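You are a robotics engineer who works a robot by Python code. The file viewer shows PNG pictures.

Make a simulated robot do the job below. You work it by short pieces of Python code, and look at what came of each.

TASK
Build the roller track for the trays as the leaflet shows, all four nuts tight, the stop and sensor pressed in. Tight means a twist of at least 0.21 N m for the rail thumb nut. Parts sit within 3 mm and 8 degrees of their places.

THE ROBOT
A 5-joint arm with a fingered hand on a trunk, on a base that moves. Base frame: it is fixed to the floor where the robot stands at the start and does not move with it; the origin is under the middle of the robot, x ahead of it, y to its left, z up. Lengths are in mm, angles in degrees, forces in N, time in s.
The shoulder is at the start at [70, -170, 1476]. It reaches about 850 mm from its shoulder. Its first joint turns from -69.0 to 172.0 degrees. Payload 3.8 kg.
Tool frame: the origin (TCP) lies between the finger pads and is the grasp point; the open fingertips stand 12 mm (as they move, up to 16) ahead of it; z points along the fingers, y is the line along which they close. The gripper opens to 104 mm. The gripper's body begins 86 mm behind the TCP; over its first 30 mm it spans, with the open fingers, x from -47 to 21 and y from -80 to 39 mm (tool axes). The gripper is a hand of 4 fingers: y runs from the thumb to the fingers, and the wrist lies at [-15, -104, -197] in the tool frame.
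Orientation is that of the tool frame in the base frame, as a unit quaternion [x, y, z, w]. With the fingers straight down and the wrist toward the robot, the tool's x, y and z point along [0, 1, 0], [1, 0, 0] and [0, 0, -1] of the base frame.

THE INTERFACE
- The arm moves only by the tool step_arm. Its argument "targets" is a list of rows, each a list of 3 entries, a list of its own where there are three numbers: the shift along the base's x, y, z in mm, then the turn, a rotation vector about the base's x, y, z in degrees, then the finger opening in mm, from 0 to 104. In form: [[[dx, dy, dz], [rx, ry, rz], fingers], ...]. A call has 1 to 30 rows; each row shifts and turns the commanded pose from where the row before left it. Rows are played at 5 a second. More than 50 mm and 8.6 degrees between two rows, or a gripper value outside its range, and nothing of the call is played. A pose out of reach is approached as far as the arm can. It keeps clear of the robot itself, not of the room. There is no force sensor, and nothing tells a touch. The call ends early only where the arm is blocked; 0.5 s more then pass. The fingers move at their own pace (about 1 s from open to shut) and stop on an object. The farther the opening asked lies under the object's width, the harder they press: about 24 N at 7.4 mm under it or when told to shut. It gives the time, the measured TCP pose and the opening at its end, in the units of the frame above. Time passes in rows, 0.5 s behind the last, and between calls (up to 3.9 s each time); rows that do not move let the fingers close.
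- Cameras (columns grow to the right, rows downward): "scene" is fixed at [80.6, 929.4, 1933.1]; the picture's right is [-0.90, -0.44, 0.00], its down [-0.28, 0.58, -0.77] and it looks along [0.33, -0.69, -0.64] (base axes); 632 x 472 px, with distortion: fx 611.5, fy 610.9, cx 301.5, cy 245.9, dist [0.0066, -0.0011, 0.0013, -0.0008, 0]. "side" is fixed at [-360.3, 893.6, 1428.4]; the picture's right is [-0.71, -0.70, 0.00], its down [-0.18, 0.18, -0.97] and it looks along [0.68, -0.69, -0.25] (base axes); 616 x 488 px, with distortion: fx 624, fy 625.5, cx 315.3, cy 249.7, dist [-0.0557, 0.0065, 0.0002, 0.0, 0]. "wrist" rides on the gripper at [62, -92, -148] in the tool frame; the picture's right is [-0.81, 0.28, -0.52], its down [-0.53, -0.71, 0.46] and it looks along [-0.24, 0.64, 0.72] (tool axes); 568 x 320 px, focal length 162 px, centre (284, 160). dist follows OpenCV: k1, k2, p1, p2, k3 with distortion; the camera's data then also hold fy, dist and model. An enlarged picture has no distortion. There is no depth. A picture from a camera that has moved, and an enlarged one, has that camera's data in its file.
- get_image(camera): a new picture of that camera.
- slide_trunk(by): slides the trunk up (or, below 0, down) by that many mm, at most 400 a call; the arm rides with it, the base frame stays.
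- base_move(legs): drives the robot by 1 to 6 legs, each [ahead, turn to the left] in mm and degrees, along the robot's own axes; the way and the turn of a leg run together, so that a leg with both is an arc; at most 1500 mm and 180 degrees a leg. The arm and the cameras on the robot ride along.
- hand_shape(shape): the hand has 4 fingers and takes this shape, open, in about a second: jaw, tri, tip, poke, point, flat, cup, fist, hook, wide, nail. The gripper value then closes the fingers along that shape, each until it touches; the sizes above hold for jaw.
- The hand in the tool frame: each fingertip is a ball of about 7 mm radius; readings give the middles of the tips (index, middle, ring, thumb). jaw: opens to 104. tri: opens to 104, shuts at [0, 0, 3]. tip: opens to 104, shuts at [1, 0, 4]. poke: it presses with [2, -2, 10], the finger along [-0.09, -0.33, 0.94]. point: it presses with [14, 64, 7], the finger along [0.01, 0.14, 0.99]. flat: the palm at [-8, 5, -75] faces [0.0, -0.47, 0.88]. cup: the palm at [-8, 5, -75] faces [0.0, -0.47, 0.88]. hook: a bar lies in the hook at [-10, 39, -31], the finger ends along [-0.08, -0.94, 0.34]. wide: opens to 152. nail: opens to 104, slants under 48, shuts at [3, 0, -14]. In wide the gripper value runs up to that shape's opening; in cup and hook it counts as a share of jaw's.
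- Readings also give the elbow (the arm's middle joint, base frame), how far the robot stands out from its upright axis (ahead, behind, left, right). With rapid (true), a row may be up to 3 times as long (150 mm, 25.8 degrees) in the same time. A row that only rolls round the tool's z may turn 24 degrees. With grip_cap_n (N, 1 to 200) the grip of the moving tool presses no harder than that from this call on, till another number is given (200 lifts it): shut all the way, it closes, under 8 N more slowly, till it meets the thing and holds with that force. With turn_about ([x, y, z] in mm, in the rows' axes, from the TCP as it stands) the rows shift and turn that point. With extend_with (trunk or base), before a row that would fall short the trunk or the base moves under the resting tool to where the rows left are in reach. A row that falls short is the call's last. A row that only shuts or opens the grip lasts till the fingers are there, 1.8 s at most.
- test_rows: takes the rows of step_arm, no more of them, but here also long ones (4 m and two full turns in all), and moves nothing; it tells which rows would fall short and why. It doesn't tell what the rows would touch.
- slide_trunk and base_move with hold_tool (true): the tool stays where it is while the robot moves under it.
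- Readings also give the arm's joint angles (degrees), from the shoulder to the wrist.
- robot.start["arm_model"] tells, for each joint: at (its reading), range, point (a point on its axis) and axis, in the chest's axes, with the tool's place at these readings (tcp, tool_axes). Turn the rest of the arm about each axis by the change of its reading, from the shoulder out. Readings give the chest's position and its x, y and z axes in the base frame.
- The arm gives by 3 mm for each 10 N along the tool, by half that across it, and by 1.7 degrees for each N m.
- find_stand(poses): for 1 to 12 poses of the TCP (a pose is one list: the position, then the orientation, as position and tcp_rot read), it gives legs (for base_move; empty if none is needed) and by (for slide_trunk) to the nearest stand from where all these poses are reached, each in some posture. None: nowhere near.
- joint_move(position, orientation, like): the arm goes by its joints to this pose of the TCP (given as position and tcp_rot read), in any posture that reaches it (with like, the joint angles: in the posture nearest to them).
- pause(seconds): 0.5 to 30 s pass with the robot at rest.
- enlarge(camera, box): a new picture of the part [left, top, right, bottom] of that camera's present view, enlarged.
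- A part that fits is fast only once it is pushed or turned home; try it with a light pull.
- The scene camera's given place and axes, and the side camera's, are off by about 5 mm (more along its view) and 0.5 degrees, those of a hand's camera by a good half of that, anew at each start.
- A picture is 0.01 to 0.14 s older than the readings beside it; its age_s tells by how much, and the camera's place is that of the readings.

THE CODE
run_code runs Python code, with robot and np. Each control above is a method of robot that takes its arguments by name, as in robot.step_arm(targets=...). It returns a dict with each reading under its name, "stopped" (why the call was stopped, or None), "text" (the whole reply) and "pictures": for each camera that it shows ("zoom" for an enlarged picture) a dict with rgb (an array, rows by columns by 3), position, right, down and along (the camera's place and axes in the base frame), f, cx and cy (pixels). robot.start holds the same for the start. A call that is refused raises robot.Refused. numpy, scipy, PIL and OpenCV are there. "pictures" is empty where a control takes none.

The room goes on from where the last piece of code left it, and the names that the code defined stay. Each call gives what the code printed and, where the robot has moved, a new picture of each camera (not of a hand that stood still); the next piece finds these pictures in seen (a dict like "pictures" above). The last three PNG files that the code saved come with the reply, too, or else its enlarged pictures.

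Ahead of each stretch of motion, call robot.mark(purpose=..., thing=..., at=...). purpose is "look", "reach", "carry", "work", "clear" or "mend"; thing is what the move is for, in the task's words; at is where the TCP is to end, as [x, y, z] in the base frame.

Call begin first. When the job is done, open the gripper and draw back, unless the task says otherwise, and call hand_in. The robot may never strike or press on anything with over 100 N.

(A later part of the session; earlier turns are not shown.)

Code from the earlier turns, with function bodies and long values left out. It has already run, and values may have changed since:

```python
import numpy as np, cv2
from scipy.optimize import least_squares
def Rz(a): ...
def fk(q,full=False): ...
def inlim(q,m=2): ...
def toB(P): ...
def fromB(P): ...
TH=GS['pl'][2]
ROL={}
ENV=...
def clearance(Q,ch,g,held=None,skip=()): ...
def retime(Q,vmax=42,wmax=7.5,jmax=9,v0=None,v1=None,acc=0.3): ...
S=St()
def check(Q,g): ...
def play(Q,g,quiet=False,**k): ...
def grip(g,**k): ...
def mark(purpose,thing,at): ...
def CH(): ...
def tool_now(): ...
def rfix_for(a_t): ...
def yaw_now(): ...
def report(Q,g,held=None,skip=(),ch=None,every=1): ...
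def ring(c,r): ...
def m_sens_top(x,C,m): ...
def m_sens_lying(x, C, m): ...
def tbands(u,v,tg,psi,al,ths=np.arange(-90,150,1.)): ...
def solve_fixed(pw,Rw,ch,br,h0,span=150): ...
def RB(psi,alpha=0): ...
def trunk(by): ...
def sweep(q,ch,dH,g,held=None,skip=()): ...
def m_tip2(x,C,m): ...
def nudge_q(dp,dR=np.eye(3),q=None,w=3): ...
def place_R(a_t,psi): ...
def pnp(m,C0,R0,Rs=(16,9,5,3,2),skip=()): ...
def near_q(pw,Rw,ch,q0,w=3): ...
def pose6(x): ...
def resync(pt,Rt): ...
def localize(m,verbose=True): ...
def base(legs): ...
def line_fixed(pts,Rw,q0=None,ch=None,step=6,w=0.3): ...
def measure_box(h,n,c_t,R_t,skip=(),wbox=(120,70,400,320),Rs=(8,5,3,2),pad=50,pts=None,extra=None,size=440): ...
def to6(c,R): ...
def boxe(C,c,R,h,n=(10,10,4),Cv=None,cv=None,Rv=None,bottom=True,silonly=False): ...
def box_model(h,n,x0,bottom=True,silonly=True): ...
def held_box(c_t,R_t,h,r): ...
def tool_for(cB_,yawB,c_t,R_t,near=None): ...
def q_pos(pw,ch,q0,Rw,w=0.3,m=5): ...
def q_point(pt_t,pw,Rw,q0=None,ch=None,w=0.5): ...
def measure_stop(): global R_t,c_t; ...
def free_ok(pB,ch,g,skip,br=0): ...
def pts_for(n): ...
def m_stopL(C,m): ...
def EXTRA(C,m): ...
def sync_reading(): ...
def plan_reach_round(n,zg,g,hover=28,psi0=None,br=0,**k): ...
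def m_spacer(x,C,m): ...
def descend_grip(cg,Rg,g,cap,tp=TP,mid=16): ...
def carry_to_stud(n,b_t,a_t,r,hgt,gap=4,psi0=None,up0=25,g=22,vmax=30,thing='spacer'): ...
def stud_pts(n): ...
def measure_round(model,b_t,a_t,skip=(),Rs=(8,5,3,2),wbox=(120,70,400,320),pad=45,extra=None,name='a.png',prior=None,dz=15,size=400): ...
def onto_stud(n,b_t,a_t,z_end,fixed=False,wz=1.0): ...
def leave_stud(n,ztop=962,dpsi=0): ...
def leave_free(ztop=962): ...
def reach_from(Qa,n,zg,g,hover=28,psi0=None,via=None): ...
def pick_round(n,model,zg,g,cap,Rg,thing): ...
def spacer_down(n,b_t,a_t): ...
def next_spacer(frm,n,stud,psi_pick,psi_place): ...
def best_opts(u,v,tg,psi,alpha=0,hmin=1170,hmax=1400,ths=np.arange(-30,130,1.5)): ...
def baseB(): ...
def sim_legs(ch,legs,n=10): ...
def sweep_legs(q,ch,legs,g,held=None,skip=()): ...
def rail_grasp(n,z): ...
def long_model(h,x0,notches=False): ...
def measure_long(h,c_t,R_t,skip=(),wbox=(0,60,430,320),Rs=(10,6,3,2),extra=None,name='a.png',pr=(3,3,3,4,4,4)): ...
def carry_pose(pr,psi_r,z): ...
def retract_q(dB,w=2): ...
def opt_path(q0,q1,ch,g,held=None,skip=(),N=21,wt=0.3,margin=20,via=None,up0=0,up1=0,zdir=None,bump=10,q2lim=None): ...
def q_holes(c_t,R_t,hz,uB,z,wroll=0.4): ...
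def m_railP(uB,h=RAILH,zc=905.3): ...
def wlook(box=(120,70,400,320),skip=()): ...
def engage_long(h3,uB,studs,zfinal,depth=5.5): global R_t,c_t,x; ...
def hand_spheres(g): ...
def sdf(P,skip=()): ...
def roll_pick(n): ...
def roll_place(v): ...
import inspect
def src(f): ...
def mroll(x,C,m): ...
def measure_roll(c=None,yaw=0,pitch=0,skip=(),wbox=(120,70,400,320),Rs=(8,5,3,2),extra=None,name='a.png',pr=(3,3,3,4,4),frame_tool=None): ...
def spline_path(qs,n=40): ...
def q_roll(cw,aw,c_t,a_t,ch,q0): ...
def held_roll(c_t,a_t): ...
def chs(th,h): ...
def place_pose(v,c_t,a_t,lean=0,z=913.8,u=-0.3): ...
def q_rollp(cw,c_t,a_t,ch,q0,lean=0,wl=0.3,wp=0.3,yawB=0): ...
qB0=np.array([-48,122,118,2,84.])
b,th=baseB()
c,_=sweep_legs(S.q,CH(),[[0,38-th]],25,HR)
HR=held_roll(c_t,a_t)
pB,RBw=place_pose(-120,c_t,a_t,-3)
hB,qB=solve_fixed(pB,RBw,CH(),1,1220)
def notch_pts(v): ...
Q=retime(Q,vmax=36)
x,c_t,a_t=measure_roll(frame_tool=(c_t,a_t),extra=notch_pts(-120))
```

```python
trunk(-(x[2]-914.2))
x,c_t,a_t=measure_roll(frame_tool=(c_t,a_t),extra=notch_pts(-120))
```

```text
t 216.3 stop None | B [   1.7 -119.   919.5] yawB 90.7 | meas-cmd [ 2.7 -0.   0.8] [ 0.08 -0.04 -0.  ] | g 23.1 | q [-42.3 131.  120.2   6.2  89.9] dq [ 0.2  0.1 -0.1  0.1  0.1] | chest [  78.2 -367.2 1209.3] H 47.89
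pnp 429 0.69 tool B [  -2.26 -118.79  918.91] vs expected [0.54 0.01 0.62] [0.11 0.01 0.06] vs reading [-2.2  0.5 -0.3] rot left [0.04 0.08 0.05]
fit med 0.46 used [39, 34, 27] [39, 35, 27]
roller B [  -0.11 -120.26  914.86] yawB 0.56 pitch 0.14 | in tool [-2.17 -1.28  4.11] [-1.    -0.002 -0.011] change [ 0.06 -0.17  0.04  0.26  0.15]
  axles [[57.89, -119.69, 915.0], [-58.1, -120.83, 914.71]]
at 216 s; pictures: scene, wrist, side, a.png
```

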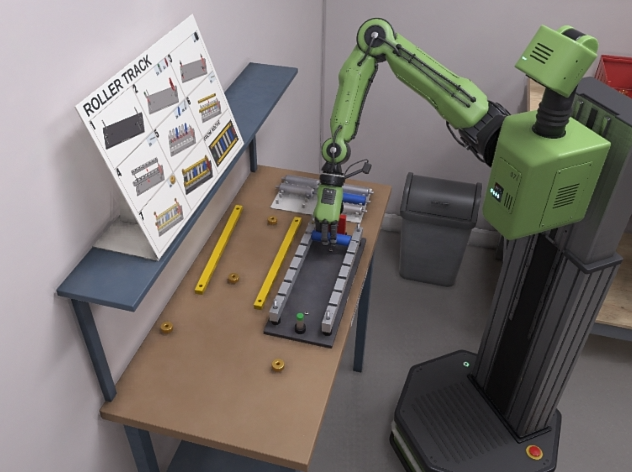

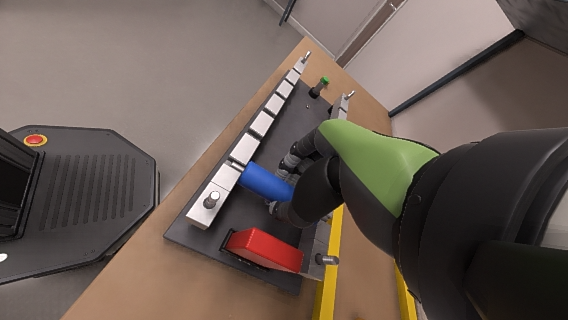

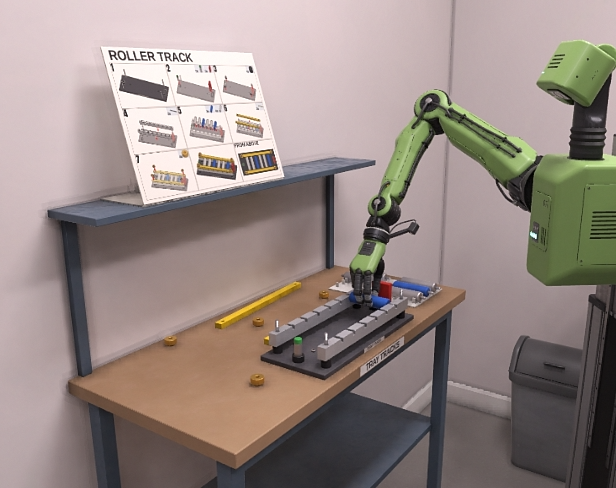

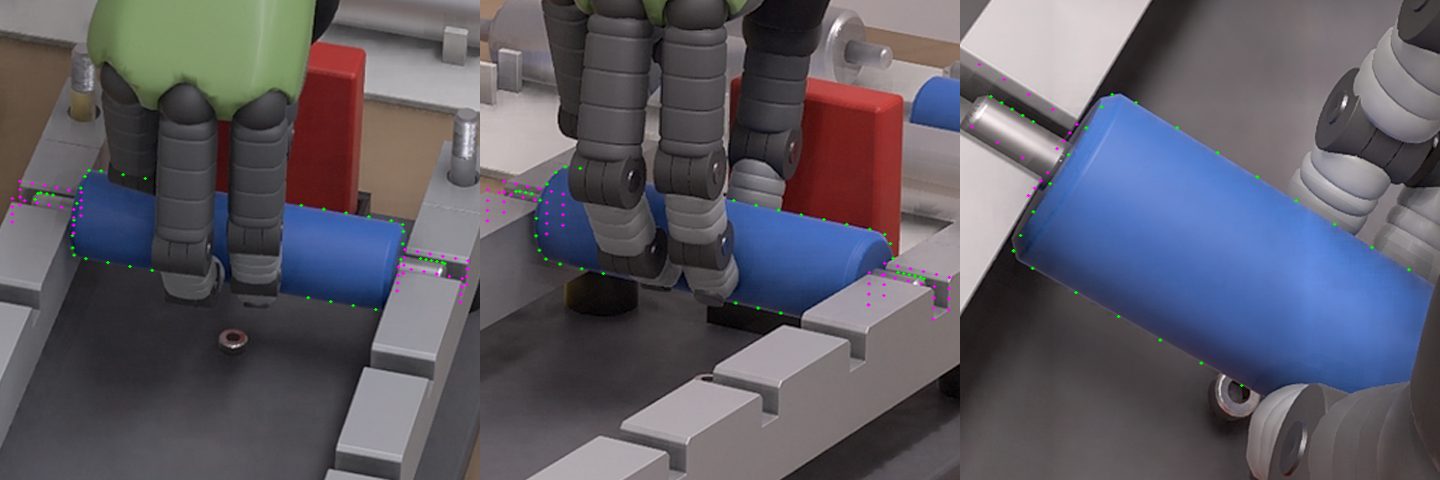

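```python
ENV['rP-120']=(np.array([0,-120,914.]),np.array([51,14,14]),0,0)
RC_T=np.array([0,-1.2,4.5])
for n in ('rF2','rF3','rN1','rN2','rN3'):
    pA,RA=roll_pick(n); print(n)
    for t_ in (range(34,64,3) if n[1]=='F' else range(14,50,3)):
        h,q=solve_fixed(pA,RA,chs(t_,1262),1,1260,200)
        if h: print('  ',t_,round(h),q.round(),inlim(q,3),clearance(q[None],chs(t_,h+40),33,None,(n,)))
for v in (-72,-24,24,72,120):
    pB,RBw=place_pose(v,RC_T,np.array([-1.,0,0]),-2); print(v)
    o=[]
    for t_ in range(40,72,2):
        h,q=solve_fixed(pB,RBw,chs(t_,1262),1,1260,200)
        if h and inlim(q,3): o.append((t_,round(h),round(q[1]),round(q[3])))
    print('  ',o)
```

```text
rF2
   34 1167 [-52. 115.  65.  58.  69.] True (20.2, 'shelf', 0, 24)
   37 1196 [-54. 110.  64.  57.  67.] True (20.2, 'shelf', 0, 24)
   40 1220 [-56. 106.  62.  57.  65.] True (19.7, 'shelf', 0, 25)
   43 1240 [-57. 102.  60.  57.  63.] True (18.6, 'shelf', 0, 25)
   46 1256 [-58.  98.  58.  57.  61.] True (17.9, 'shelf', 0, 25)
   49 1270 [-59.  94.  55.  58.  59.] True (17.4, 'shelf', 0, 25)
rF3
   34 1177 [-54. 111.  58.  64.  65.] True (24.3, 'shelf', 0, 24)
   37 1202 [-56. 107.  57.  63.  63.] True (24.3, 'shelf', 0, 24)
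   40 1221 [-57. 103.  55.  63.  61.] True (24.3, 'shelf', 0, 24)
   43 1238 [-58.  99.  53.  64.  59.] True (24.3, 'shelf', 0, 24)
   46 1251 [-59.  95.  50.  65.  58.] True (24.3, 'shelf', 0, 24)
rN1
   17 1131 [-39. 132. 110.  31.  75.] True (27.2, 'rN2', 0, 12)
   20 1185 [-46. 126. 108.  26.  70.] True (27.2, 'rN2', 0, 12)
   23 1223 [-50. 121. 107.  23.  66.] True (27.2, 'rN2', 0, 12)
   26 1252 [-54. 116. 105.  22.  63.] True (27.2, 'rN2', 0, 12)
   29 1277 [-56. 111. 103.  21.  60.] True (27.2, 'rN2', 0, 12)
   32 1298 [-58. 107. 101.  21.  57.] True (27.2, 'rN2', 0, 12)
   35 1316 [-60. 102.  99.  21.  55.] True (27.2, 'rN2', 0, 12)
   38 1333 [-61.  98.  97.  21.  53.] True (27.2, 'rN2', 0, 12)
rN2
   14 1147 [-42. 130. 104.  35.  70.] True (25.1, 'rN1', 0, 6)
   17 1195 [-48. 125. 103.  32.  65.] True (25.2, 'rN1', 0, 6)
   20 1230 [-52. 120. 101.  29.  62.] True (25.2, 'rN1', 0, 6)
   23 1258 [-55. 115. 100.  28.  59.] True (25.2, 'rN1', 0, 6)
   26 1281 [-58. 111.  98.  28.  56.] True (25.2, 'rN1', 0, 6)
   29 1301 [-59. 106.  96.  27.  54.] True (25.2, 'rN1', 0, 6)
   32 1319 [-61. 102.  94.  27.  52.] True (25.2, 'rN1', 0, 6)
   35 1334 [-62.  98.  92.  28.  50.] True (25.2, 'rN1', 0, 6)
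   38 1348 [-63.  94.  90.  28.  48.] False (25.1, 'rN1', 0, 6)
rN3
   14 1197 [-50. 125.  97.  38.  62.] True (25.4, 'rN2', 0, 0)
   17 1231 [-54. 120.  96.  36.  59.] True (25.4, 'rN2', 0, 0)
   20 1258 [-56. 115.  94.  35.  56.] True (25.4, 'rN2', 0, 0)
   23 1280 [-59. 111.  92.  34.  54.] True (25.4, 'rN2', 0, 0)
   26 1299 [-61. 107.  90.  34.  51.] True (25.4, 'rN2', 0, 0)
   29 1316 [-62. 103.  88.  34.  50.] True (25.4, 'rN2', 0, 0)
   32 1331 [-63.  98.  87.  34.  48.] False (25.4, 'rN2', 0, 0)
-72
   [(40, 1145, 137, 9), (42, 1186, 133, 4), (44, 1217, 128, 1), (46, 1242, 124, -1), (48, 1263, 120, -2), (50, 1282, 116, -3), (52, 1299, 112, -4), (54, 1314, 108, -4), (56, 1329, 104, -4), (58, 1342, 101, -4), (60, 1355, 97, -4)]
-24
   [(44, 1111, 141, 11), (46, 1163, 136, 4), (48, 1198, 131, 1), (50, 1225, 127, -2), (52, 1248, 123, -4), (54, 1268, 119, -5), (56, 1286, 115, -6), (58, 1302, 111, -6), (60, 1317, 107, -7), (62, 1332, 103, -7), (64, 1345, 99, -7), (66, 1359, 95, -6)]
24
   [(50, 1139, 139, 6), (52, 1179, 135, 1), (54, 1209, 130, -2), (56, 1234, 126, -4), (58, 1255, 122, -6), (60, 1274, 118, -7), (62, 1291, 114, -8), (64, 1307, 110, -8), (66, 1321, 106, -8), (68, 1335, 102, -8), (70, 1349, 98, -8)]
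72
   [(54, 1117, 142, 8), (56, 1162, 137, 2), (58, 1195, 133, -1), (60, 1221, 129, -4), (62, 1243, 125, -5), (64, 1263, 120, -7), (66, 1280, 116, -8), (68, 1296, 112, -8), (70, 1312, 108, -9)]
120
   [(60, 1149, 140, 4), (62, 1183, 135, 0), (64, 1210, 131, -2), (66, 1233, 127, -4), (68, 1253, 123, -6), (70, 1271, 119, -7)]
at 216 s; pictures: none, as the robot has not moved
```

```python
s_=inspect.getsource(opt_path).replace('def opt_path(','def opt_path2(').replace("q2lim=None):","q2lim=None,wl=0.25):").replace("return np.c_[dd*6,dp*1.0,","return np.c_[(p[2:]-p[:-2])*wl*0.5,dd*6,dp*1.5,")
exec(s_)
def release_roll(v,hc,g=34):
    p,_=tool_now(); up=hc-CH()[0][2]
    mark('clear','roller',p+[0,0,up]); grip(g); trunk(up)
    ENV['rP%d'%v]=(np.array([0,v,914.]),np.array([51,14,14]),0,0)
def turn_to(t_,g,held=None,minc=10):
    b,th=baseB(); c,_=sweep_legs(S.q,CH(),[[0,t_-th]],g,held); assert c>minc
    base([[0,t_-th]])
def plan_pick(n,g=33):
    pA,RA=roll_pick(n); hA,qA=solve_fixed(pA,RA,CH(),1,CH()[0][2]-40); print('hA',hA,qA.round(),'above',CH()[0][2]-hA)
    Q=retime(opt_path2(S.q,qA,CH(),g,margin=22,N=25,bump=10)); report(Q,g); print(check(Q,g),clearance(Q,CH(),g)); return Q
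release_roll(-120,1274)
pA,RA=roll_pick('rF2'); mark('reach','roller',pA)
turn_to(42.7,34)
mw=wlook(); print(baseB(),CH()[0])
xx,_,_=measure_roll(fromB([0,-120,914]),TH,skip=('rP-120',))
Q=plan_pick('rF2')
```

```text
t 217.7 stop None | B [   0.1 -117.9  919.1] yawB 90.7 | meas-cmd [ 0.5  0.6 -0.2] [-0.    0.03  0.01] | g 34.3 | q [-42.5 131.  120.2   6.1  89.8] dq [-0.1  0.1 -0.1  0.  -0. ] | chest [  78.2 -367.3 1209.3] H 47.89
tips [[9.0, 23.6, 4.0], [-9.4, 23.2, 4.1], [-24.3, -7.1, -56.7], [0.3, -25.6, 3.4]]
t 219.0 stop None | B [   1.2 -118.3  982.4] yawB 90.7 | meas-cmd [ 1.1  0.1 -0.8] [-0.    0.01 -0.  ] | g 34.6 | q [-42.5 130.9 120.2   6.2  89.8] dq [-0.1  0.  -0.1  0.1 -0. ] | chest [  78.9 -367.1 1273.4] H 47.89
sweep (42.2, 'stop', 0, 12, 0) ends [-493. -181. 1274.] 42.7 tcp [[-5.0, -99.0], [-9.0, -79.0]]
t 220.3 stop None | B [ -7.4 -78.3 983.4] yawB 95.4 | meas-cmd [-1.  -0.4  0.3] [-0.07  0.03  0.01] | g 34.6 | q [-42.4 131.  120.2   6.2  89.9] dq [-0.   0.1 -0.1  0.1  0.1] | chest [  79.2 -366.8 1273.2] H 52.61
code16:13: RuntimeWarning: invalid value encountered in sqrt
  s=r/D; c=np.sqrt(1-s*s); t=np.linspace(0,1,n)[:,None]; L=p0+(p1-p0)*t
pnp 411 0.77 tool B [ -9.48 -78.56 983.09] vs expected [-1.43  0.09 -0.93] [0.01 0.1  0.08] vs reading [-0.3  0.4 -0. ] rot left [-0. -0. -0.]
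(array([-491.95865041, -181.46269262]), np.float64(42.69204672900087)) [  77.50049902 -367.80928767 1272.90532206]
pnp 405 0.76 tool B [ -9.47 -78.55 983.08] vs expected [ 0.01  0.   -0.01] [ 0. -0. -0.] vs reading [-0.3  0.4 -0. ] rot left [-0. -0. -0.]
fit med 0.23 used [44, 36, 46] [44, 36, 46]
roller B [  -0.4  -120.52  913.66] yawB 0.32 pitch 0.02 | in tool [ -5.75 -38.91  71.53] [-0.996 -0.09  -0.006] change [-0.31 -0.58 -0.34  0.32  0.02]
  axles [[57.59, -120.19, 913.68], [-58.4, -120.85, 913.64]]
hA 1239.1078807682616 [-57. 102.  60.  56.  63.] above 33.79419576001328
   [ -9. -79. 983.] yaw 95 tilt 3 q [-42. 131. 120.   6.  90.] clear 48 rP-120 12
   [ -0. -81. 982.] yaw 95 tilt 2 q [-42. 130. 119.   7.  89.] clear 46 rP-120 12
   [ 20. -86. 980.] yaw 95 tilt 1 q [-43. 127. 115.  10.  86.] clear 43 rP-120 12
   [ 48. -99. 977.] yaw 95 tilt 2 q [-43. 123. 109.  15.  82.] clear 38 rP-120 12
   [  78. -123.  971.] yaw 95 tilt 4 q [-43. 117. 102.  22.  77.] clear 23 FR 12
   [  96. -156.  957.] yaw 94 tilt 7 q [-45. 111.  95.  30.  73.] clear 28 FR 12
   [ 108. -191.  944.] yaw 94 tilt 8 q [-47. 108.  89.  37.  70.] clear 24 FR 0
   [ 120. -227.  933.] yaw 93 tilt 7 q [-49. 106.  82.  43.  68.] clear 35 shelf 24
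   [ 134. -263.  926.] yaw 93 tilt 5 q [-51. 105.  76.  48.  67.] clear 31 shelf 25
   [ 148. -299.  921.] yaw 93 tilt 3 q [-54. 104.  69.  52.  65.] clear 24 shelf 25
   [ 157. -330.  918.] yaw 91 tilt 2 q [-55. 103.  65.  54.  64.] clear 16 rF2 12
   [ 163. -350.  916.] yaw 90 tilt 1 q [-56. 103.  62.  56.  63.] clear 17 rF2 12
   [ 165. -359.  915.] yaw 90 tilt 0 q [-57. 102.  60.  56.  63.] clear 20 rF2 12
every row is in reach (16.4, 'rF2', 10, 12)
at 220 s; pictures: scene, wrist, side, a.png
```

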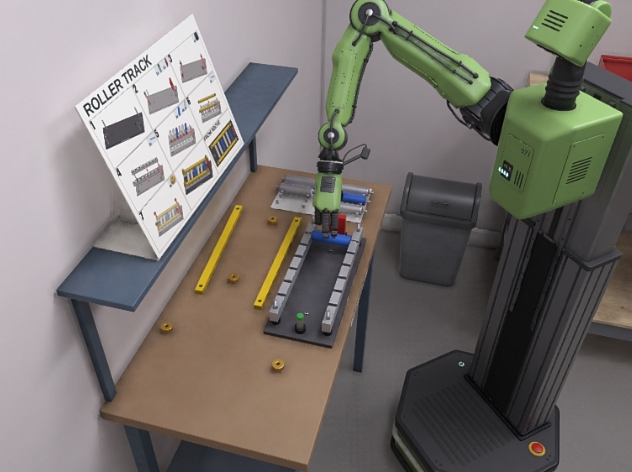

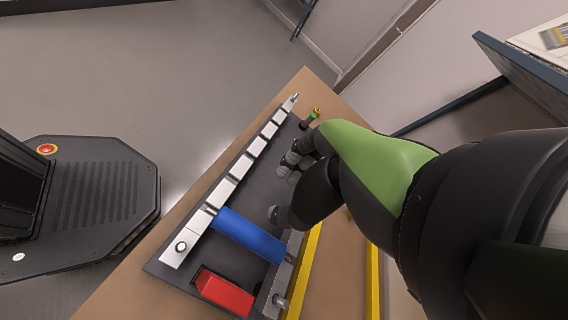

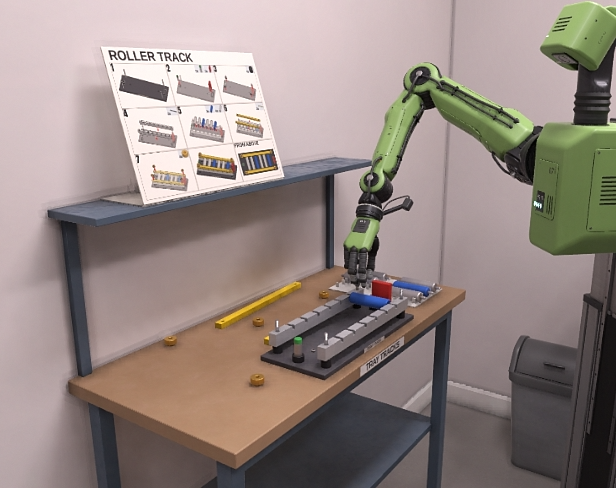

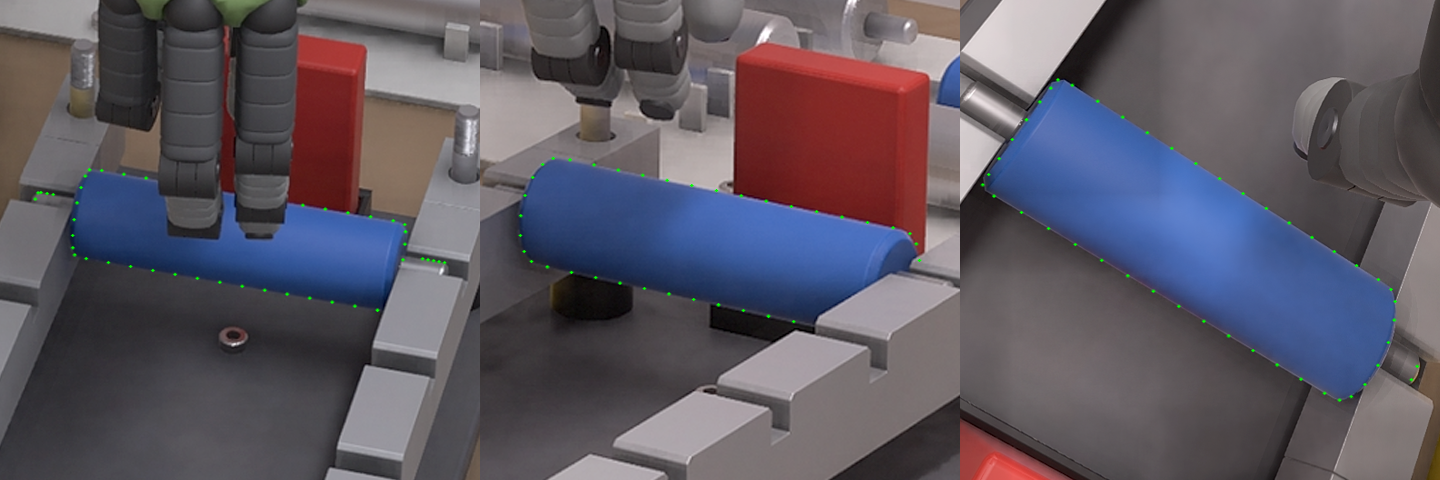

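```python
def pick_roll(n,Q,v,lift=38,g=33):
    global x,c_t,a_t,HR
    play(Q,g)
    x,c_t,a_t=measure_roll(ROL[n][:3],ROL[n][3],skip=(n,),name='b.png')
    e=np.r_[c_t[:2]-RC_T[:2],0]
    if abs(e[1])>1.5 or abs(e[0])>4 or abs(a_t[1])>0.035:
        print('off',e); return False
    d=c_t[2]-4.5; trunk(-d); grip(0,grip_cap_n=12); del ROL[n]; del ENV[n]
    mark('carry','roller',place_pose(v,RC_T,np.array([-1.,0,0]))[0]); trunk(lift); c_t=c_t-[0,0,d]
    x,c_t,a_t=measure_roll(frame_tool=(c_t,a_t)); HR=held_roll(c_t,a_t); return True
def plan_place(v,lean=-2,bump=15):
    pB,RBw=place_pose(v,c_t,a_t,lean); hB,qB=solve_fixed(pB,RBw,CH(),1,1220); print('hB',hB,qB.round(),'above',CH()[0][2]-hB, clearance(qB[None],(np.array([*CH()[0][:2],hB]),CH()[1]),34))
    Q=retime(opt_path2(S.q,qB,CH(),25,held=HR,margin=22,N=25,bump=bump),vmax=38); report(Q,25,HR); print(check(Q,0),clearance(Q,CH(),25,HR)); return Q
if pick_roll('rF2',Q,-72): Q=plan_place(-72)
```

```text
t 223.0 stop None | B [ 166.1 -360.2  917.7] yawB 90.1 | meas-cmd [-0.1 -1.2  1.9] [-0.22 -0.12  0.04] | g 34.6 | q [-56.9 102.4  60.2  56.6  62.8] dq [-0.1  0.2 -0.3  0.2  0.1] | chest [  78.9 -367.6 1273.6] H 52.60
pnp 504 0.68 tool B [ 164.79 -360.17  916.3 ] vs expected [-0.25 -1.11  0.95] [0.02 0.29 0.13] vs reading [ 0.4  0.8 -1.1] rot left [0.09 0.18 0.08]
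fit med 0.17 used [59, 46, 38] [62, 68, 40]
roller B [ 165.05 -360.27  876.84] yawB -0.14 pitch -0.07 | in tool [-0.32 -0.05 39.46] [-1.    -0.004 -0.   ] change [-0.08 -0.03  0.01 -0.2  -0.07]
  axles [[223.05, -360.41, 876.77], [107.05, -360.12, 876.91]]
t 224.1 stop None | B [ 168.5 -358.9  884.9] yawB 90.1 | meas-cmd [1.4 2.  2.2] [-0.24 -0.33 -0.02] | g 34.6 | q [-56.9 102.5  60.2  56.5  62.8] dq [-0.   0.2 -0.1 -0.2 -0. ] | chest [  79.4 -368.7 1239.6] H 52.60
t 225.4 stop None | B [ 168.5 -358.9  884.4] yawB 90.1 | meas-cmd [1.2 1.9 1.9] [-0.24 -0.23 -0.02] | g 22.4 | q [-56.9 102.5  60.2  56.5  62.8] dq [-0.   0.2 -0.1 -0.2 -0. ] | chest [  79.7 -368.6 1239.6] H 52.60
tips [[8.5, 17.9, 3.3], [-8.6, 17.7, 3.8], [-24.8, -6.4, -59.6], [0.9, -19.4, 3.1]]
t 226.5 stop None | B [ 167.  -360.8  920.4] yawB 90.1 | meas-cmd [ 0.6 -1.3  1.8] [-0.04 -0.13 -0.02] | g 22.4 | q [-56.9 102.4  60.2  56.7  62.8] dq [-0.   0.1 -0.1  0.  -0. ] | chest [  79.3 -367.6 1276.1] H 52.60
pnp 481 0.68 tool B [ 164.62 -360.05  919.21] vs expected [-0.18  0.11 -0.13] [0.05 0.2  0.07] vs reading [-0.8  1.3 -0.9] rot left [0.02 0.03 0.01]
fit med 0.22 used [50, 57, 36] [57, 58, 36]
roller B [ 164.55 -361.07  913.9 ] yawB -0.14 pitch 0.15 | in tool [ 0.05 -1.02  5.31] [-1.    -0.005 -0.007] change [-0.19 -1.02 -0.81 -0.05  0.37]
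  axles [[222.55, -361.21, 914.05], [106.55, -360.93, 913.75]]
hB 1196.6398225883452 [-40. 131. 121.   4.  95.] above 79.1455656182552 (2.3, 'rP-120', 0, 13)
   [ 165. -360.  919.] yaw 90 tilt 0 q [-57. 102.  60.  57.  63.] clear 19 shelf 46
   [ 165. -351.  919.] yaw 90 tilt 0 q [-56. 103.  62.  56.  64.] clear 19 shelf 46
   [ 165. -332.  920.] yaw 89 tilt 1 q [-55. 103.  65.  52.  66.] clear 20 shelf 46
   [ 164. -303.  923.] yaw 86 tilt 2 q [-53. 104.  70.  47.  69.] clear 23 shelf 46
   [ 161. -267.  927.] yaw 83 tilt 3 q [-50. 105.  76.  40.  73.] clear 26 shelf 24
   [ 157. -232.  934.] yaw 79 tilt 5 q [-47. 105.  83.  32.  78.] clear 31 shelf 24
   [ 153. -200.  943.] yaw 75 tilt 7 q [-45. 106.  89.  23.  82.] clear 23 railF 32
   [ 147. -169.  956.] yaw 71 tilt 8 q [-43. 107.  95.  15.  87.] clear 22 FR 32
   [ 132. -139.  968.] yaw 69 tilt 7 q [-42. 111. 102.   7.  92.] clear 32 railF 36
   [ 108. -114.  978.] yaw 70 tilt 6 q [-41. 115. 108.   2.  95.] clear 36 rP-120 40
   [ 79. -94. 986.] yaw 74 tilt 5 q [-41. 120. 113.  -0.  97.] clear 45 rP-120 26
   [ 47. -80. 992.] yaw 80 tilt 2 q [-41. 125. 116.   0.  97.] clear 53 railF 28
   [ 23. -74. 996.] yaw 85 tilt 0 q [-41. 128. 119.   2.  96.] clear 57 railF 30
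   [  7. -72. 997.] yaw 89 tilt 1 q [-41. 130. 120.   3.  95.] clear 59 railF 31
   [ -0. -71. 998.] yaw 90 tilt 2 q [-40. 131. 121.   4.  95.] clear 60 railN 36
every row is in reach (19.2, 'shelf', 0, 46)
at 227 s; pictures: scene, wrist, side, b.png, a.png
```

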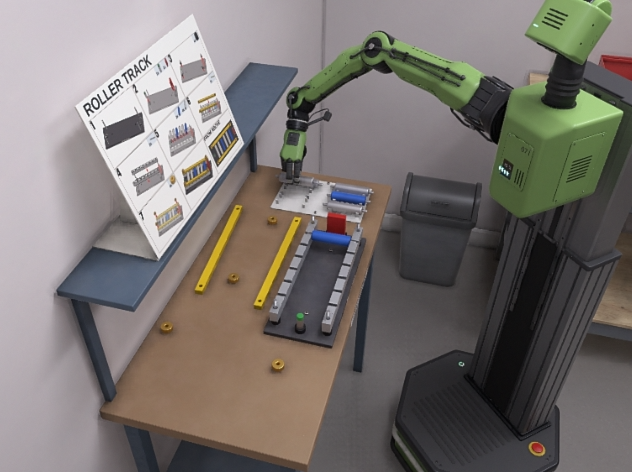

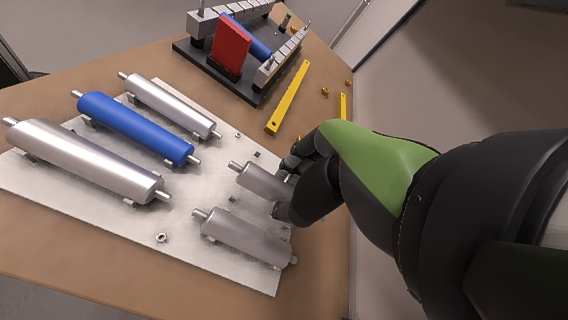

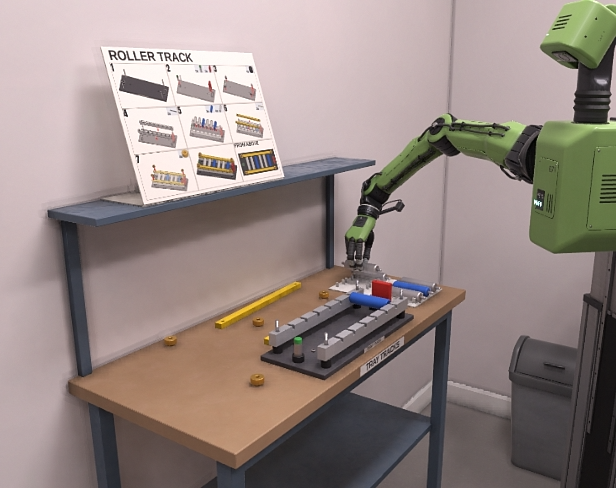

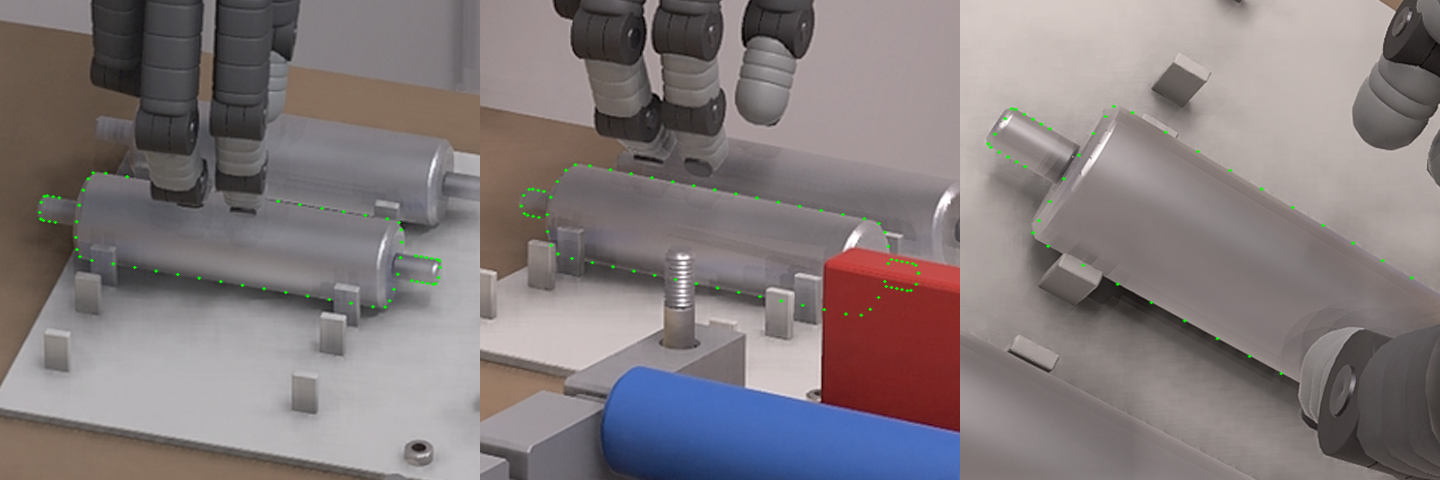

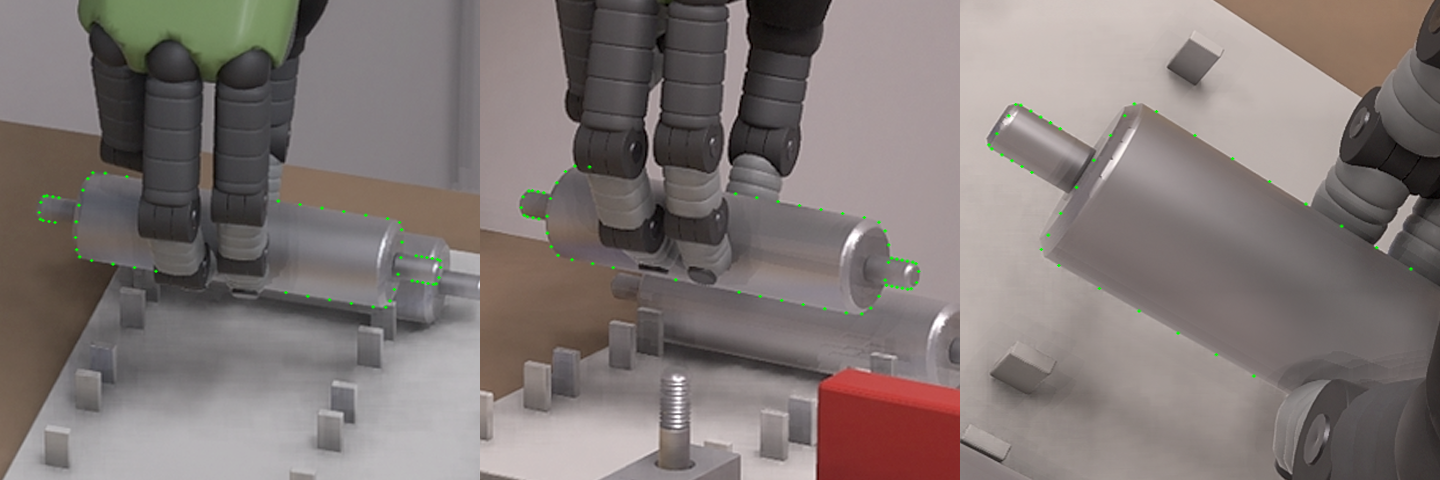

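```python
def align_roll(v,tol=0.7):
    """small correction above the notch if needed"""
    global x,c_t,a_t
    cB=toB(x[:3]); ev=cB[1]-v; eu=cB[0]+0.3; ey=x[3]-TH
    if abs(ev)+abs(ey)*1.0<tol+0.35 and abs(eu)<0.9 and abs(x[4])<1.5: return
    Rb=Rz(-TH)@S.Rn; lean=np.degrees(np.arctan2(Rb[1,2],-Rb[2,2]))
    q,r=q_rollp(fromB([-0.3,v,x[2]]),c_t,a_t,CH(),S.q,lean=lean,wl=0.5,wp=1.0); print('nudge',(q-S.q).round(2),r.round(2))
    play(np.array([S.q,(S.q+q)/2,q]),0)
    x,c_t,a_t=measure_roll(frame_tool=(c_t,a_t),extra=notch_pts(v))
def place_roll(Q,v):
    global x,c_t,a_t
    if Q is not None:
        play(Q,0); x,c_t,a_t=measure_roll(frame_tool=(c_t,a_t),extra=notch_pts(v),name='b.png')
    align_roll(v)
    cB=toB(x[:3]); assert abs(cB[1]-v)+abs(x[3]-TH)<1.4 and abs(cB[0]+0.3)<1.2
    trunk(-(x[2]-914.0)); x,c_t,a_t=measure_roll(frame_tool=(c_t,a_t),extra=notch_pts(v))
place_roll(Q,-72)
```

```text
t 229.7 stop None | B [  3.3 -69.8 999.5] yawB 90.0 | meas-cmd [2.2 0.4 1.1] [-0.12 -0.37 -0.32] | g 22.4 | q [-40.4 131.5 120.8   3.5  95.4] dq [ 0.1  0.3 -0.  -0.3  0.3] | chest [  78.8 -367.3 1276.1] H 52.60
pnp 423 0.78 tool B [  0.27 -69.89 998.71] vs expected [0.51 1.   0.44] [-0.01 -0.25 -0.26] vs reading [-1.2  0.3 -0.5] rot left [0.01 0.02 0.01]
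fit med 0.26 used [55, 53, 36] [58, 58, 36]
roller B [  0.3  -71.09 993.6 ] yawB 0.0 pitch 0.23 | in tool [-0.04 -1.01  5.15] [-1.    -0.    -0.006] change [ 0.08  0.02  0.16  0.29 -0.03]
  axles [[58.3, -71.09, 993.83], [-57.7, -71.1, 993.36]]
t 231.2 stop None | B [  3.  -70.6 920.2] yawB 90.0 | meas-cmd [ 2.  -0.6 -0.4] [ 0.11  0.16 -0.05] | g 21.2 | q [-40.5 131.4 120.6   3.7  95.4] dq [-0.1 -0.  -0.3  0.3  0.1] | chest [  77.9 -367.9 1197.7] H 52.60
pnp 346 0.77 tool B [  0.49 -70.14 920.02] vs expected [ 0.22 -0.25  0.9 ] [ 0.14  0.07 -0.05] vs reading [-0.9  1.   0.1] rot left [0.09 0.14 0.09]
fit med 0.22 used [35, 32, 27] [41, 35, 27]
roller B [  0.46 -71.84 914.71] yawB 0.22 pitch -0.57 | in tool [ 0.02 -1.51  5.36] [-1.     0.007  0.009] change [ 0.03 -0.5  -0.19  0.36 -0.88]
  axles [[58.46, -71.61, 914.13], [-57.54, -72.07, 915.29]]
at 231 s; pictures: scene, wrist, side, b.png, a.png
```

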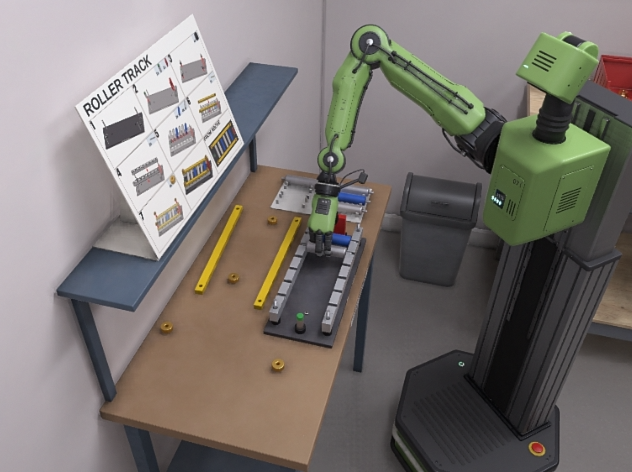

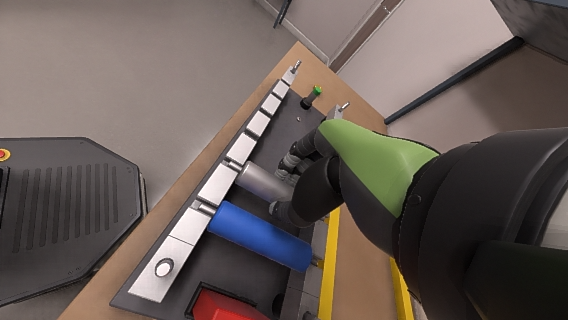

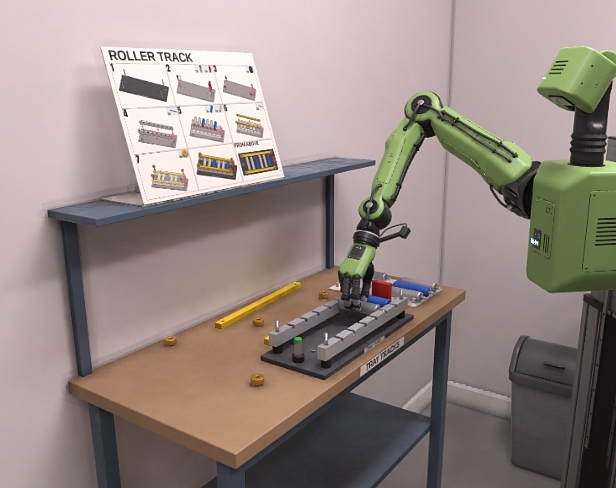

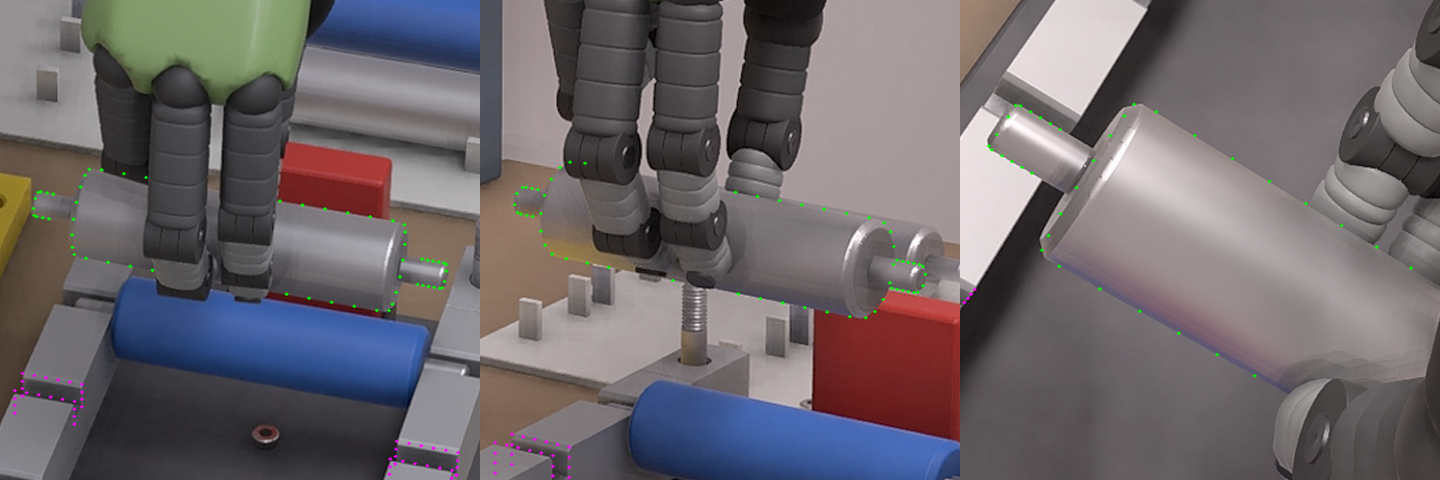

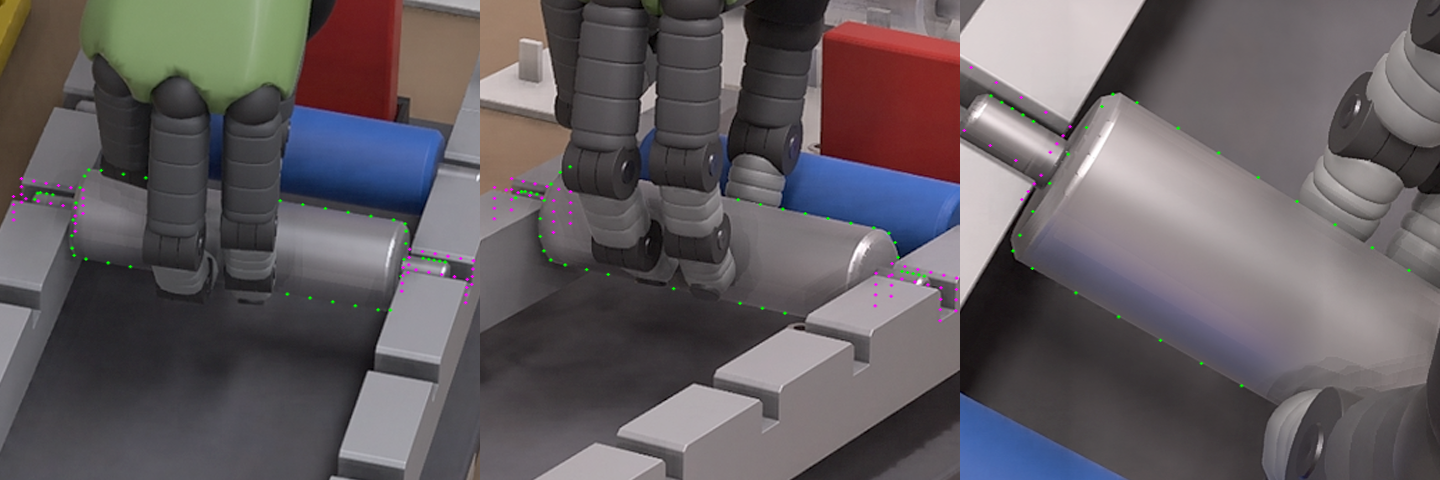

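```python
release_roll(-72,1300,g=33)
pA,RA=roll_pick('rN1'); mark('reach','roller',pA)
turn_to(27,33)
xx,_,_=measure_roll(fromB([0,-72,914]),TH,skip=('rP-72',)); print(baseB(),CH()[0])
Q=plan_pick('rN1')
```

```text
t 232.5 stop None | B [  2.9 -69.5 920.6] yawB 90.0 | meas-cmd [ 0.6 -0.6  1.4] [0.06 0.22 0.1 ] | g 32.2 | q [-40.3 131.5 120.6   3.7  95.5] dq [ 0.2  0.1 -0.1  0.3  0.2] | chest [  77.9 -366.9 1196.5] H 52.60
tips [[9.3, 23.0, 4.8], [-9.9, 23.2, 4.5], [-25.2, -7.4, -57.2], [-0.2, -25.7, 2.8]]
t 234.2 stop None | B [   3.3  -69.8 1022.8] yawB 89.8 | meas-cmd [-0.4 -0.5  0.5] [ 0.06  0.21 -0.02] | g 32.2 | q [-40.4 131.4 120.7   3.7  95.5] dq [ 0.1  0.  -0.   0.3  0.2] | chest [  79.4 -367.2 1299.7] H 52.60
sweep (64.2, 'stop', 0, 6, 8) ends [-493. -182. 1300.] 27.0 tcp [[11.0, -139.0], [12.0, -208.0]]
t 235.7 stop None | B [  14.7 -207.7 1022.3] yawB 74.0 | meas-cmd [-0.3  0.3 -1.5] [-0.01  0.05 -0.05] | g 32.2 | q [-40.5 131.3 120.7   3.5  95.3] dq [-0.  -0.1 -0.   0.1 -0. ] | chest [  78.7 -367.2 1301.1] H 36.80
pnp 605 0.84 tool B [  12.3  -208.63 1022.3 ] vs expected [-0.85  0.01 -0.5 ] [0.08 0.15 0.01] vs reading [-0.5 -0.3  0.3] rot left [0.1  0.09 0.08]
fit med 0.12 used [39, 35, 44] [50, 36, 51]
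roller B [  0.18 -71.82 913.62] yawB 0.46 pitch -0.03 | in tool [ 49.17 132.   104.08] [-0.959  0.283 -0.012] change [ 0.15  0.21 -0.38  0.46 -0.03]
  axles [[58.18, -71.36, 913.59], [-57.82, -72.28, 913.65]]
(array([-492.40710633, -181.49643624]), np.float64(26.88218648874537)) [  77.06455012 -367.91974082 1300.63817976]
hA 1260.3654593560505 [-54. 114. 104.  22.  62.] above 40.272720399288346
   [  12. -209. 1022.] yaw 74 tilt 2 q [-41. 131. 121.   3.  95.] clear 64 stop 0
   [  13. -213. 1018.] yaw 75 tilt 2 q [-41. 130. 120.   4.  93.] clear 60 stop 0
   [  15. -222. 1010.] yaw 78 tilt 1 q [-42. 128. 118.   7.  89.] clear 52 stop 0
   [  16. -238.  993.] yaw 82 tilt 0 q [-44. 124. 115.  11.  81.] clear 42 stop 0
   [  14. -264.  966.] yaw 86 tilt 0 q [-48. 120. 111.  16.  73.] clear 44 stop 1
   [  10. -288.  943.] yaw 88 tilt 0 q [-51. 117. 107.  19.  67.] clear 41 rN1 12
   [   7. -303.  928.] yaw 90 tilt 0 q [-53. 115. 105.  21.  63.] clear 29 rN1 12
   [   5. -311.  922.] yaw 90 tilt 0 q [-54. 114. 104.  22.  62.] clear 26 rN1 12
every row is in reach (25.9, 'rN1', 7, 12)
at 236 s; pictures: scene, wrist, side, a.png
```

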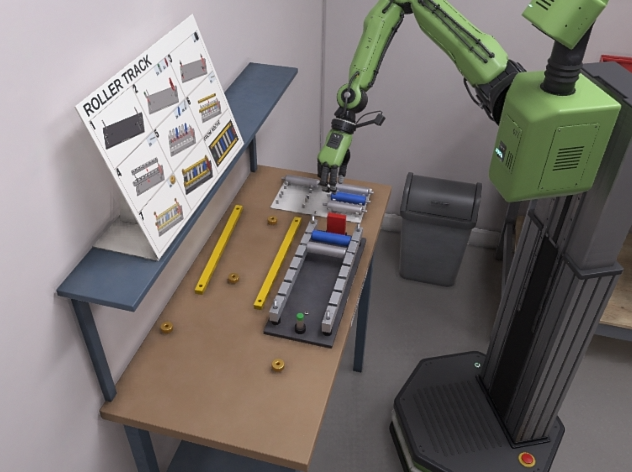

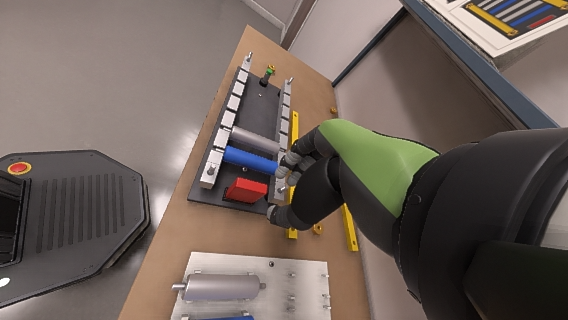

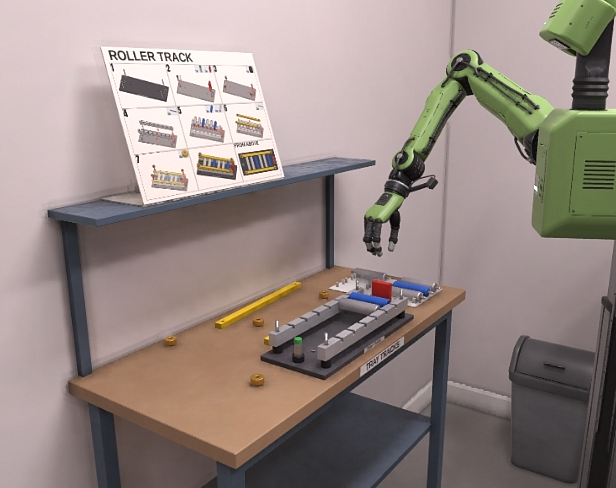

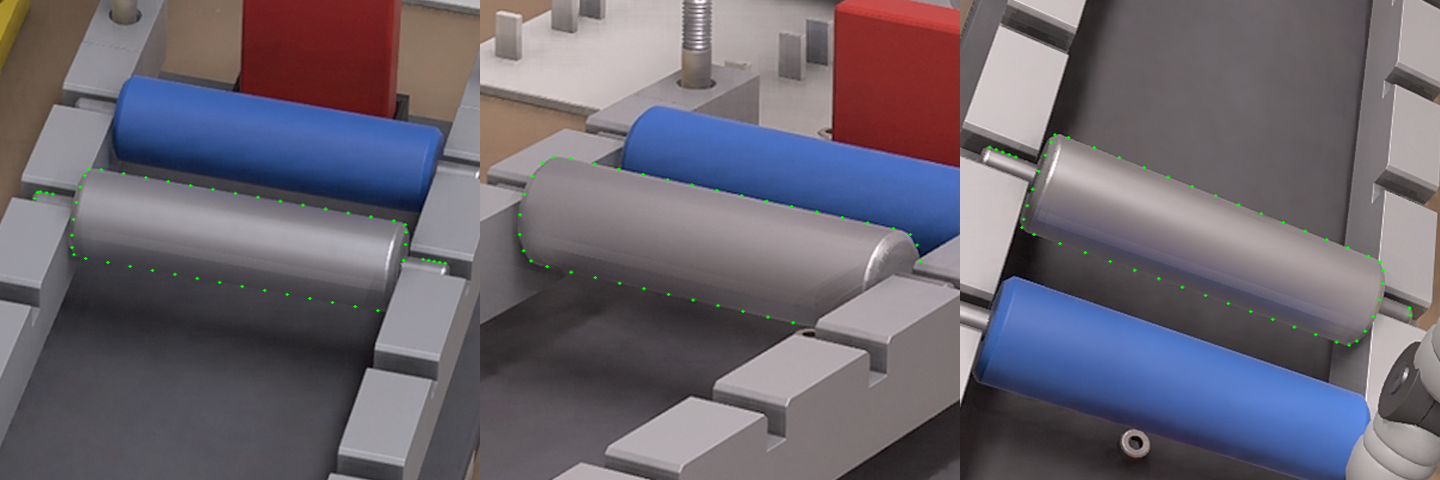

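```python
if pick_roll('rN1',Q,-24,lift=102):
    turn_to(54,25,HR)
    x,c_t,a_t=measure_roll(frame_tool=(c_t,a_t)); HR=held_roll(c_t,a_t)
    Q=plan_place(-24,bump=3)
```

```text
t 237.7 stop None | B [   7.6 -310.7  922. ] yawB 90.0 | meas-cmd [0.2 0.3 0.4] [ 0.14 -0.09 -0.1 ] | g 32.2 | q [-54.3 114.4 104.5  21.6  61.9] dq [ 0.1 -0.   0.  -0.1  0.2] | chest [  79.3 -368.  1300.4] H 36.83
pnp 456 0.72 tool B [   4.41 -310.46  921.98] vs expected [-0.65  0.25  0.11] [ 0.1  -0.05 -0.16] vs reading [-1.4  0.7  0.3] rot left [-0.08 -0.12 -0.04]
fit med 0.19 used [58, 40, 40] [62, 50, 40]
roller B [   4.86 -311.84  877.04] yawB -0.01 pitch -0.04 | in tool [-0.47 -1.51 44.94] [-1.     0.001  0.   ] change [-0.27 -0.04 -0.05 -0.05 -0.04]
  axles [[62.86, -311.85, 876.99], [-53.14, -311.82, 877.08]]
t 238.8 stop None | B [   6.9 -309.   883.7] yawB 90.0 | meas-cmd [1.7 0.3 1.3] [-0.18 -0.05  0.04] | g 32.2 | q [-54.2 114.6 104.5  21.7  62.1] dq [ 0.   0.3 -0.2  0.2  0.3] | chest [  78.1 -367.5 1260.7] H 36.83
t 239.8 stop None | B [   6.7 -309.8  882.2] yawB 90.0 | meas-cmd [ 1.3 -0.5 -0.1] [-0.19 -0.06  0.04] | g 23.2 | q [-54.2 114.5 104.5  21.7  62.1] dq [ 0.   0.2 -0.2  0.2  0.3] | chest [  78.5 -367.7 1260.7] H 36.83
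tips [[8.8, 17.8, 3.9], [-8.4, 18.0, 4.6], [-24.9, -6.2, -57.5], [-0.3, -19.5, 3.2]]
t 241.5 stop None | B [   8.6 -310.1  983.8] yawB 90.1 | meas-cmd [ 2.5 -0.2  0.8] [-0.21  0.14  0.16] | g 22.7 | q [-54.3 114.6 104.3  22.   62. ] dq [-0.1  0.3 -0.4  0.5  0.2] | chest [  79.3 -367.9 1361.6] H 36.83
pnp 563 0.72 tool B [   4.04 -310.84  983.25] vs expected [-0.36 -0.37 -0.29] [-0.16  0.2   0.12] vs reading [-2.6 -0.6 -0.2] rot left [-0.09 -0.12 -0.05]
fit med 0.27 used [44, 55, 35] [57, 60, 36]
roller B [   4.03 -312.37  978.45] yawB 0.61 pitch -1.35 | in tool [-0.01 -1.55  4.79] [-1.     0.009  0.017] change [-0.44 -0.11 -0.29  0.45 -0.98]
  axles [[62.01, -311.76, 977.09], [-53.95, -312.99, 979.82]]
sweep (18.0, 'stop', 0, 27, 5) ends [-492. -183. 1361.] 54.0 tcp [[20.0, -191.0], [8.0, -71.0]]
t 243.6 stop None | B [ 13.1 -72.3 984.8] yawB 116.7 | meas-cmd [2.4 0.8 2.2] [ 0.06 -0.29  0.01] | g 22.7 | q [-54.3 114.6 104.2  22.2  62.1] dq [ 0.1  0.2 -0.3  0.2  0.1] | chest [  78.9 -366.3 1361. ] H 63.43
pnp 321 0.75 tool B [  9.77 -73.78 983.49] vs expected [ 0.89 -0.51  0.24] [ 0.03 -0.03  0.03] vs reading [-1.3 -1.  -1. ] rot left [-0.04 -0.27 -0.08]
fit med 0.21 used [55, 57, 33] [58, 60, 36]
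roller B [ 10.33 -75.28 978.7 ] yawB 27.22 pitch -1.39 | in tool [ 0.13 -1.62  4.78] [-1.     0.007  0.016] change [-0.08 -0.15  0.01 -0.12  0.11]
  axles [[61.89, -48.76, 977.29], [-41.23, -101.8, 980.11]]
hB 1263.937836582102 [-49. 120. 119.  -7.  90.] above 97.00517570706279 (2.5, 'rP-72', 0, 13)
   [ 10. -74. 983.] yaw 117 tilt 1 q [-54. 114. 104.  23.  62.] clear 36 rP-72 29
   [  9. -69. 986.] yaw 115 tilt 0 q [-54. 114. 105.  21.  64.] clear 39 rP-72 28
   [  8. -61. 991.] yaw 112 tilt 0 q [-52. 115. 107.  18.  67.] clear 44 rP-72 27
   [  7. -49. 998.] yaw 106 tilt 0 q [-51. 115. 110.  12.  72.] clear 52 rP-72 25
   [   4.  -37. 1006.] yaw 100 tilt 0 q [-49. 116. 113.   5.  79.] clear 63 rP-72 25
   [   2.  -29. 1011.] yaw 94 tilt 1 q [-49. 117. 116.  -1.  85.] clear 72 rP-72 25
   [   0.  -24. 1014.] yaw 91 tilt 2 q [-49. 119. 118.  -5.  89.] clear 76 railF 41
   [  -0.  -22. 1016.] yaw 90 tilt 2 q [-49. 120. 119.  -7.  90.] clear 78 railN 36
every row is in reach (35.9, 'rP-72', 0, 29)
at 244 s; pictures: scene, wrist, side, b.png, a.png
```

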